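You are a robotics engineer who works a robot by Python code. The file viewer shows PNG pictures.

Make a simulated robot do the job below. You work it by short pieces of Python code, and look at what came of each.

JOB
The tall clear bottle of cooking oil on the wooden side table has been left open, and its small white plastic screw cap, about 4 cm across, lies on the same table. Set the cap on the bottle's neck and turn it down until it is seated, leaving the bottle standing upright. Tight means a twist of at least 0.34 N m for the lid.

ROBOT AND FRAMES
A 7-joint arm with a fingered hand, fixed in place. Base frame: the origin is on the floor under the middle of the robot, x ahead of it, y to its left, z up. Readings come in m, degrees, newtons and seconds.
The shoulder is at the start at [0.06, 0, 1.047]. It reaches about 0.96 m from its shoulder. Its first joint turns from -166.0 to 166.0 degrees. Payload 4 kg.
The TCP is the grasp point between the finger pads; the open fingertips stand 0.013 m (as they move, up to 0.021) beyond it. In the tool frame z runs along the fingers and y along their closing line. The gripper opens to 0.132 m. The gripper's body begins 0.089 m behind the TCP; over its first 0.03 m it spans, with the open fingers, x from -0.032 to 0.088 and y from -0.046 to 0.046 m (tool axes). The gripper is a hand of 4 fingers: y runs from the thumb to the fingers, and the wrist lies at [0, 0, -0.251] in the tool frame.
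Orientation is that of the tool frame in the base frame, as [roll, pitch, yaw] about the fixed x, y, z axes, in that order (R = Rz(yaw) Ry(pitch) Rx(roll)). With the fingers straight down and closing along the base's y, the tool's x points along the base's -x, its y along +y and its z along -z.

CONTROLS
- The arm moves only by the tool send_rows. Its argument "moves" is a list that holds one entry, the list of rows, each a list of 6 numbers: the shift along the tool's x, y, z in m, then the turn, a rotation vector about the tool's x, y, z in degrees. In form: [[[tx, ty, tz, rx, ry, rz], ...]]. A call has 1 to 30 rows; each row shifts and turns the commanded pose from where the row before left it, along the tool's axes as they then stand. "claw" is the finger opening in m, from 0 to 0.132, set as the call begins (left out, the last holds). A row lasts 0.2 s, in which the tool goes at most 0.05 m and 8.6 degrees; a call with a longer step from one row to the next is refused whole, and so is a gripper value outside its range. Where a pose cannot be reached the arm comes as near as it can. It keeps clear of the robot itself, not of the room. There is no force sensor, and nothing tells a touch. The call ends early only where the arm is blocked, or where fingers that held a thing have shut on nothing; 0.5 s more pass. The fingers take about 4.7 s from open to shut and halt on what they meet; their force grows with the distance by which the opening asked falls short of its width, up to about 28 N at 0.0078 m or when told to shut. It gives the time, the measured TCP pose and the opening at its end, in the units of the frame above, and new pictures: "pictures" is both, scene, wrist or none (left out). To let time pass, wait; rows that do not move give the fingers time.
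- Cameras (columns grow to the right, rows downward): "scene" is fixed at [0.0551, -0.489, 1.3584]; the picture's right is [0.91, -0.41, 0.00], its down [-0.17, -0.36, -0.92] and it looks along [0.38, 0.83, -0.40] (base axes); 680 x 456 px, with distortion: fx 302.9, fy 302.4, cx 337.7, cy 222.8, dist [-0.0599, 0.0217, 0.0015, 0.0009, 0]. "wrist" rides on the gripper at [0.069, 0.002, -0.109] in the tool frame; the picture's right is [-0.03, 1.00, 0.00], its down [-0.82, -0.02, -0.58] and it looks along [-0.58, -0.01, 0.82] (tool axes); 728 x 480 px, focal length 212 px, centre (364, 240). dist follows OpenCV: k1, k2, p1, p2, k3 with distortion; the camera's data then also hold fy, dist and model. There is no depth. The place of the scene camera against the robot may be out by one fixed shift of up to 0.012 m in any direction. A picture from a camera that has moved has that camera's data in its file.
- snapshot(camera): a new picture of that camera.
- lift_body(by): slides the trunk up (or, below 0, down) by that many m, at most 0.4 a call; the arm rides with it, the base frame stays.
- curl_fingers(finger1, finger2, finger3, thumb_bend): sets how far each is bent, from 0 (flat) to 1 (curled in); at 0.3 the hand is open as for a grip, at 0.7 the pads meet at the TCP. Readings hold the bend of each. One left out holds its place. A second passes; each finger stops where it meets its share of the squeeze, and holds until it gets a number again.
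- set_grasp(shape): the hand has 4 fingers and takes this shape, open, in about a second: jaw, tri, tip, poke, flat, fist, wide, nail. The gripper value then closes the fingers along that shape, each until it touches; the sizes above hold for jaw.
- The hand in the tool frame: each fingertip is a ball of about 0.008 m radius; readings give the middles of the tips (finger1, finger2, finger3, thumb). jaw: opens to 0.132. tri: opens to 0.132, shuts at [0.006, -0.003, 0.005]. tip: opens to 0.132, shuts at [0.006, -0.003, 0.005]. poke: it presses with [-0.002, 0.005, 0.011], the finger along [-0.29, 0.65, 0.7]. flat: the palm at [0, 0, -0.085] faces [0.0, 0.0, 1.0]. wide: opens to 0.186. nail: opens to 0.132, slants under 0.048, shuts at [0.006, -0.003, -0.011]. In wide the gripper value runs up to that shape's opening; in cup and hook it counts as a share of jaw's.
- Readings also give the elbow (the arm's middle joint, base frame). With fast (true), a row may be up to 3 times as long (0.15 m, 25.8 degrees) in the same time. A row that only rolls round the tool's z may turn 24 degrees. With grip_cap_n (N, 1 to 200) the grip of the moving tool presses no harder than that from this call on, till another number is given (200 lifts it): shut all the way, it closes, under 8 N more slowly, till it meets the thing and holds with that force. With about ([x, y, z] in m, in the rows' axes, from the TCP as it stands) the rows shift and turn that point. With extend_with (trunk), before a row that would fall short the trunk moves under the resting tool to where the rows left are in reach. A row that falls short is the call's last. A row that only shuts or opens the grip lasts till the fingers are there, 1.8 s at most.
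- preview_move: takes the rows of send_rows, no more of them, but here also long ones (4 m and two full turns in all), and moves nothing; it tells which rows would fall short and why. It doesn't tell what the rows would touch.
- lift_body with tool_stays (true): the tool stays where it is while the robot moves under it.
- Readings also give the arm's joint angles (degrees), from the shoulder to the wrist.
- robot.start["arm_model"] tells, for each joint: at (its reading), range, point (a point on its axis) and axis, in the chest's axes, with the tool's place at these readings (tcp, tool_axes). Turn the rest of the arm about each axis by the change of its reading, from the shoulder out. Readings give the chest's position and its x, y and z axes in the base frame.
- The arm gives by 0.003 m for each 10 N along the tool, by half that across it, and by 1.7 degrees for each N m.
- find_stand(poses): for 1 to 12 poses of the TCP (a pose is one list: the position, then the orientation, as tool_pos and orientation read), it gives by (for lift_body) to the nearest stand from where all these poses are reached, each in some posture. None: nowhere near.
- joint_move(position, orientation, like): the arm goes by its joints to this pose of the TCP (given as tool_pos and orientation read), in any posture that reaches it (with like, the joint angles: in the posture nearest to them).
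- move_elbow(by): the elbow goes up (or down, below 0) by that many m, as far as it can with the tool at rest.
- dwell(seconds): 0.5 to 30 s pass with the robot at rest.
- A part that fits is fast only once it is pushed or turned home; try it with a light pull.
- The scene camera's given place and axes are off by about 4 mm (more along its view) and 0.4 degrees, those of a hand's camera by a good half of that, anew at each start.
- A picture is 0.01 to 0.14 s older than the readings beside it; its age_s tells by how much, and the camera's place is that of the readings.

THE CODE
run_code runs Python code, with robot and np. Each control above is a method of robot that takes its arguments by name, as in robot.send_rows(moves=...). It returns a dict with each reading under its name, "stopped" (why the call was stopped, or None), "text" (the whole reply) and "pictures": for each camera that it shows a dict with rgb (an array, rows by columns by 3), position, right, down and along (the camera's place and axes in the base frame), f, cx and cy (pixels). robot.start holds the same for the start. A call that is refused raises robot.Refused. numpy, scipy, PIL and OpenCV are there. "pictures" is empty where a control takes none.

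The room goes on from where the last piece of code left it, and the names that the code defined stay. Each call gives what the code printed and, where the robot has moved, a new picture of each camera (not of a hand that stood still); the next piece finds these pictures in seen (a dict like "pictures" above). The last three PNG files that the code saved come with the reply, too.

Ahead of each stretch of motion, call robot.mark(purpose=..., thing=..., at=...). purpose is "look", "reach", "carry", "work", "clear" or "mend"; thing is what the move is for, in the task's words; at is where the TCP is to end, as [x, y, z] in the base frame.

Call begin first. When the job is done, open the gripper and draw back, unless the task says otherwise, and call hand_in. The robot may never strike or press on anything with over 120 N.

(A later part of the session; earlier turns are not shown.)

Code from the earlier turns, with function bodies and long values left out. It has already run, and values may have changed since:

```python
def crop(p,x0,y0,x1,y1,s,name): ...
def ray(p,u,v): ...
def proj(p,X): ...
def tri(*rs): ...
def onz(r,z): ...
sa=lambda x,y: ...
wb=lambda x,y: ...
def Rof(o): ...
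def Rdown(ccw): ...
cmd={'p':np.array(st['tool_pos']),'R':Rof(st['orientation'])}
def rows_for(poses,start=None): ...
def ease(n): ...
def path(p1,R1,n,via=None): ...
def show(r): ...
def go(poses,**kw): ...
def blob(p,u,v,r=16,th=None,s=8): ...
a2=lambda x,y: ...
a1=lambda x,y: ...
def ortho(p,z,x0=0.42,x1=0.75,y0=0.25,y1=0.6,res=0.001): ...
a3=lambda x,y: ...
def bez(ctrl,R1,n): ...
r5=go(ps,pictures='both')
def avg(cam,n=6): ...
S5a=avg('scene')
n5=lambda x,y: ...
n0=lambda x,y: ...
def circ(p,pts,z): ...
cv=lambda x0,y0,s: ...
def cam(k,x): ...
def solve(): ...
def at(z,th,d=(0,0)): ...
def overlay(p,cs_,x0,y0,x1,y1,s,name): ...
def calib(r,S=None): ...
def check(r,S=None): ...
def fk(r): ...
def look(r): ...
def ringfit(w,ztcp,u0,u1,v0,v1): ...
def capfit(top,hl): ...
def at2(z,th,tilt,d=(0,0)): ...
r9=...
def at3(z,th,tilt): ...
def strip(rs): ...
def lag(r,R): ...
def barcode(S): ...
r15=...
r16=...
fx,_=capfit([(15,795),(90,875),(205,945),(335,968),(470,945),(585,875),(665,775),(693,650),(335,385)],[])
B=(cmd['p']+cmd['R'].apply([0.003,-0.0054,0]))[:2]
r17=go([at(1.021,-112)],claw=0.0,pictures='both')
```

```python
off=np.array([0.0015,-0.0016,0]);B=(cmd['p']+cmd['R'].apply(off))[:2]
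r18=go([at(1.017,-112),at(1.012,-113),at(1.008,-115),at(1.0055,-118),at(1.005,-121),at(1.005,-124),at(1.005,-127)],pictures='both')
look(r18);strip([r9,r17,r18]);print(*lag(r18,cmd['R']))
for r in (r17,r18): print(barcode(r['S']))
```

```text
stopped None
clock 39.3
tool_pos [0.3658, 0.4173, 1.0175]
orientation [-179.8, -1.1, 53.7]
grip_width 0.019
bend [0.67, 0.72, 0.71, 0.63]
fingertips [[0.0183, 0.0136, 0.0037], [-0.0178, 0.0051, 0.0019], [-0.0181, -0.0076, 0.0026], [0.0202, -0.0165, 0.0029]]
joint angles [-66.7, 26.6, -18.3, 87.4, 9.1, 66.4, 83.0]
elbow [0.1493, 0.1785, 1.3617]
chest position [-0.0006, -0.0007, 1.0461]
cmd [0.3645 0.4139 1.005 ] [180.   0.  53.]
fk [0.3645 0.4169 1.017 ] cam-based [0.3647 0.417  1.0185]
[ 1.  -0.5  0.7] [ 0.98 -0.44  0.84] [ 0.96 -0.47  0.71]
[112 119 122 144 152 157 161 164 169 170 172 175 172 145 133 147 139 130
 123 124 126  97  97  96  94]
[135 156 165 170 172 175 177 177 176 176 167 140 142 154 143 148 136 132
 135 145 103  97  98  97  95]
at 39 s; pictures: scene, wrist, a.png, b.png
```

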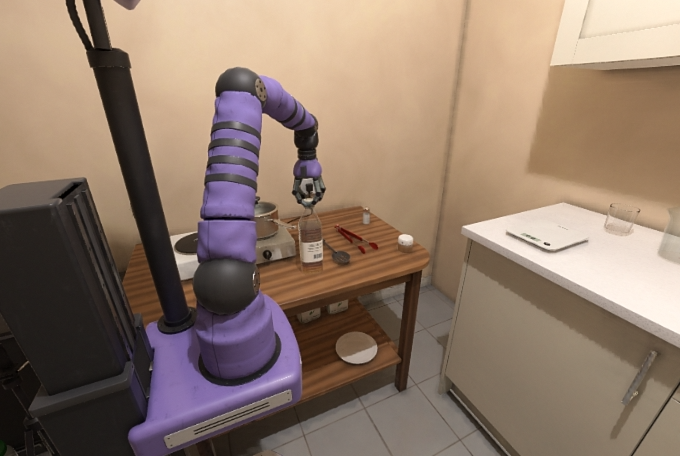

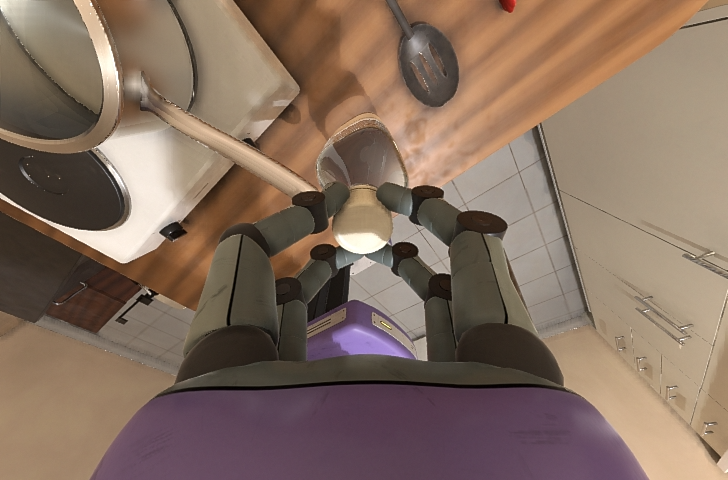

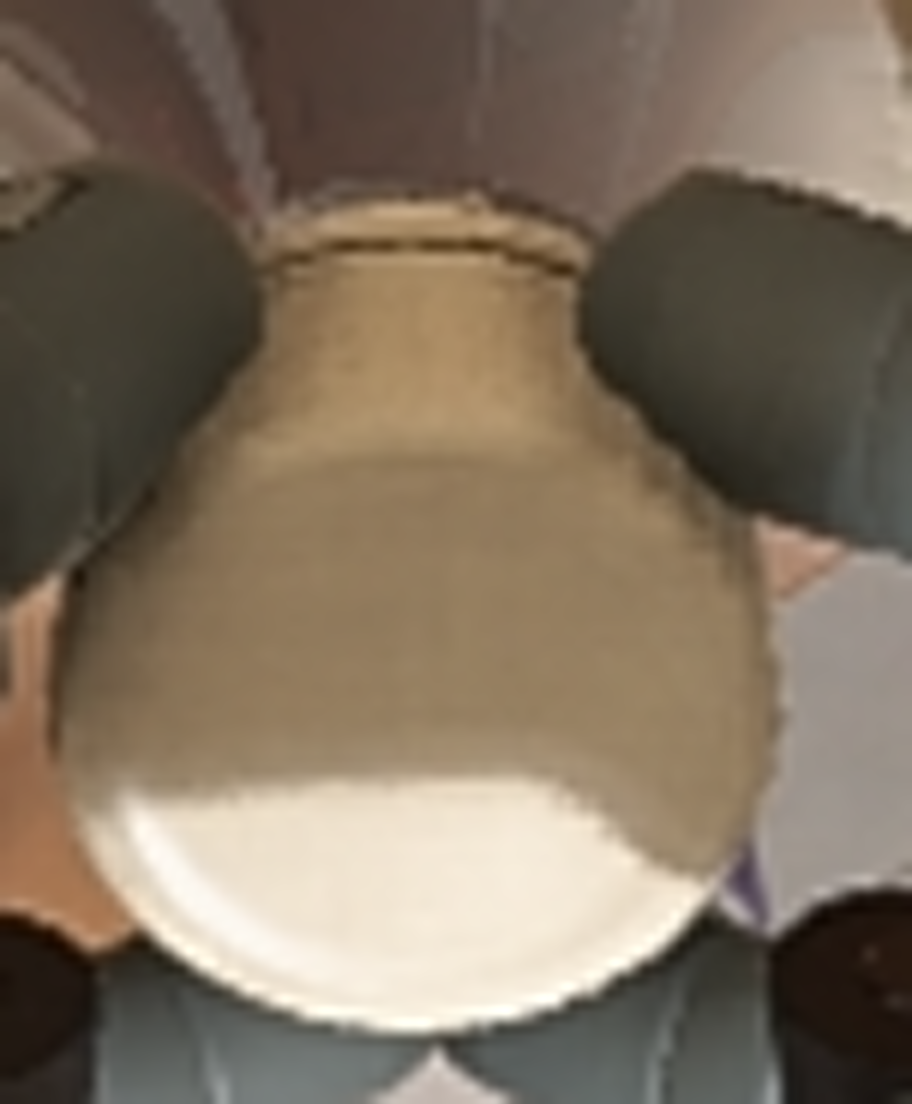

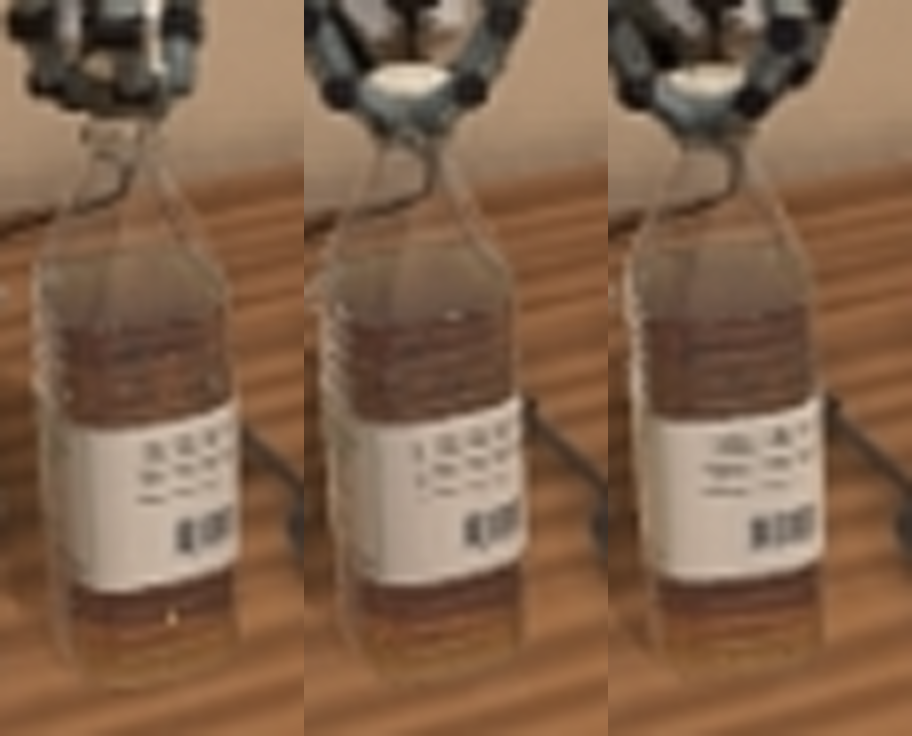

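```python
robot.mark(purpose='clear',thing='white plastic screw cap',at=[0.385,0.35,1.17])
go([at(1.011,-127,(0.0002,0.0015)),at(1.0175,-127,(0.0003,0.003))])
p0=cmd['p'].copy()
ps=[(p0,cmd['R'])]*3+bez([p0+[0,0,0.05],p0+[0,0,0.12],[0.385,0.35,1.17]],cmd['R'],9)
r19=go(ps,claw=0.09,pictures='both')
look(r19);strip([r5|{'S':S5a},r18,r19])
crop(r19['S'],225,170,440,300,5,'a.png');crop(r19['W'],280,30,450,200,5,'c.png')
```

```text
stopped None
clock 40.3
tool_pos [0.3646, 0.4169, 1.0183]
orientation [-179.9, -0.3, 53.0]
grip_width 0.0179
bend [0.66, 0.72, 0.71, 0.63]
fingertips [[0.0176, 0.0151, 0.0041], [-0.0179, 0.0052, 0.0033], [-0.0179, -0.0075, 0.0041], [0.0202, -0.0165, 0.0029]]
joint angles [-66.8, 26.9, -18.4, 86.6, 9.0, 67.5, 83.9]
elbow [0.1497, 0.1767, 1.3606]
chest position [-0.0, 0.0001, 1.0463]
cmd [0.3648 0.4169 1.0175] [180.   0.  53.]
stopped None
clock 45.2
tool_pos [0.3871, 0.3501, 1.1694]
orientation [180.0, 0.0, 52.9]
grip_width 0.0899
bend [0.43, 0.43, 0.43, 0.43]
fingertips [[0.0179, 0.0532, 0.0054], [-0.0178, 0.0537, 0.0051], [-0.0177, -0.0525, 0.0061], [0.0187, -0.0527, 0.0056]]
joint angles [-61.3, 18.3, -20.0, 73.2, 6.1, 89.6, 79.3]
elbow [0.141, 0.125, 1.3875]
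chest position [0.0002, 0.0002, 1.0463]
cmd [0.385 0.35  1.17 ] [180.   0.  53.]
fk [0.3855 0.3498 1.1698] cam-based [0.3869 0.3525 1.1698]
at 45 s; pictures: scene, wrist, b.png, a.png, c.png
```

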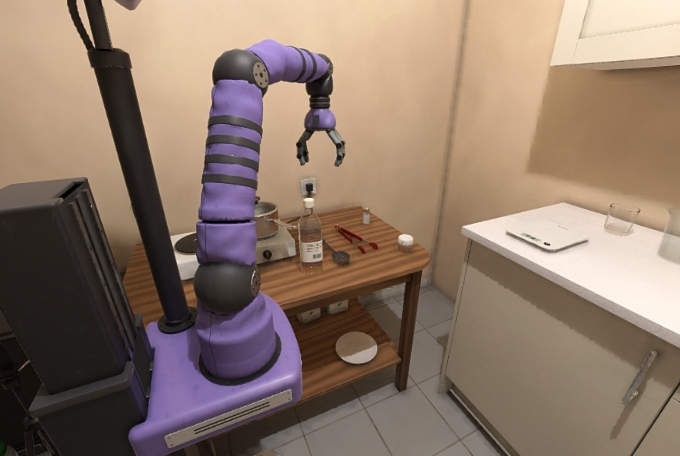

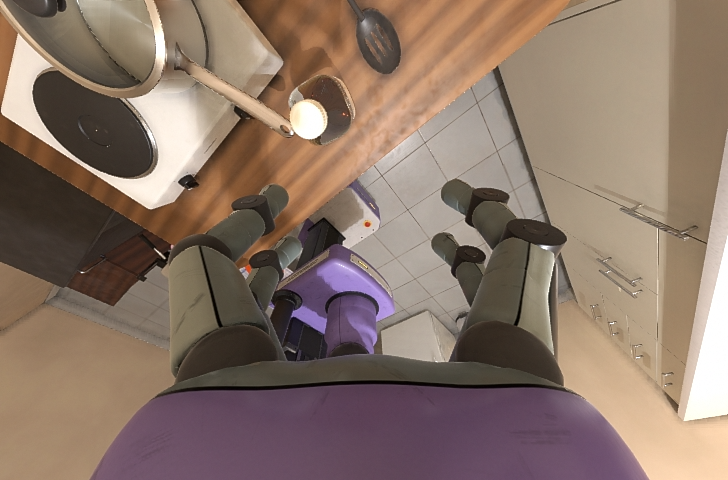

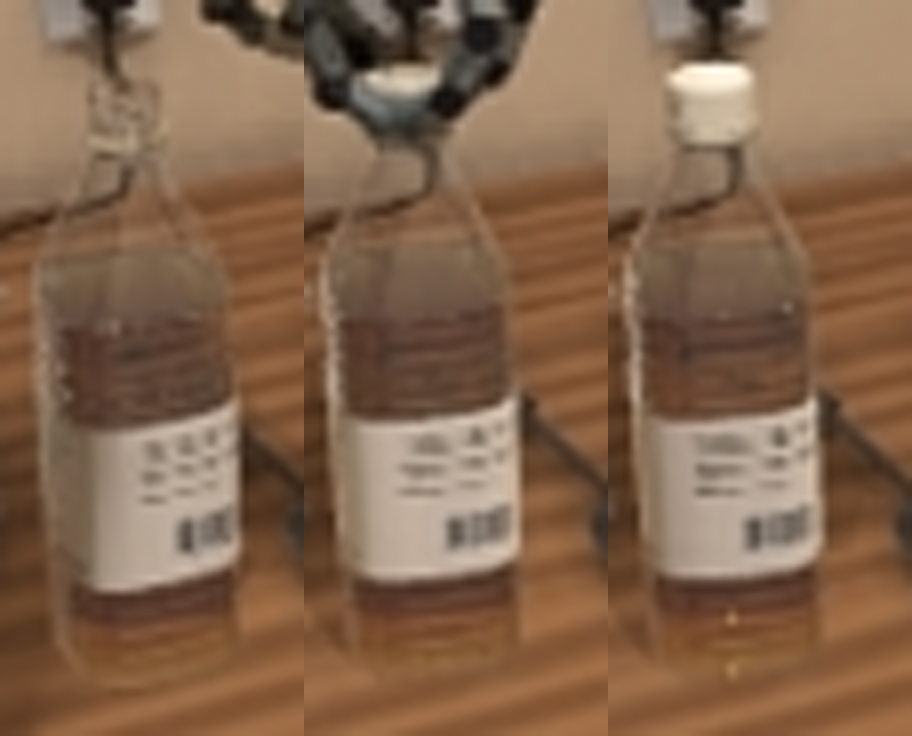

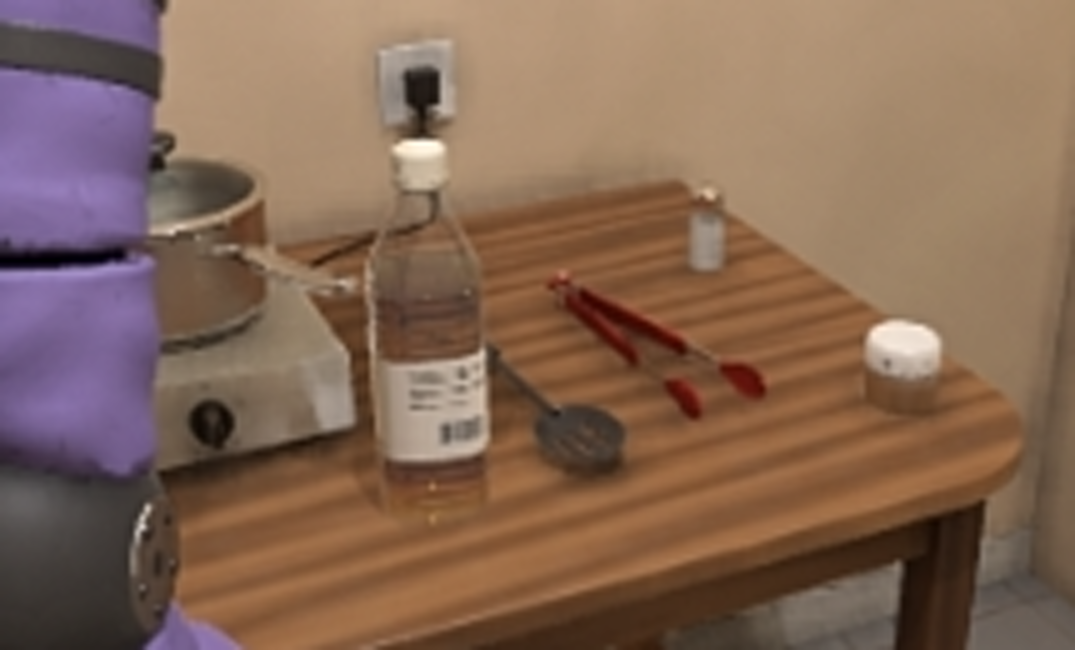

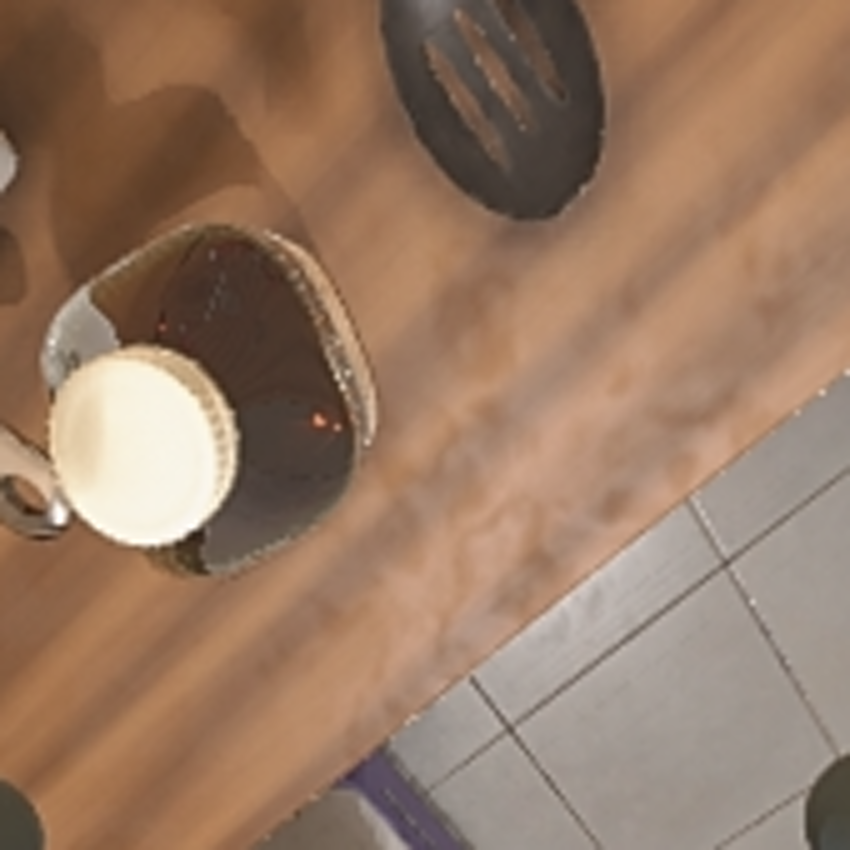

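Request:
hand_in()

```text
Handed in.
```

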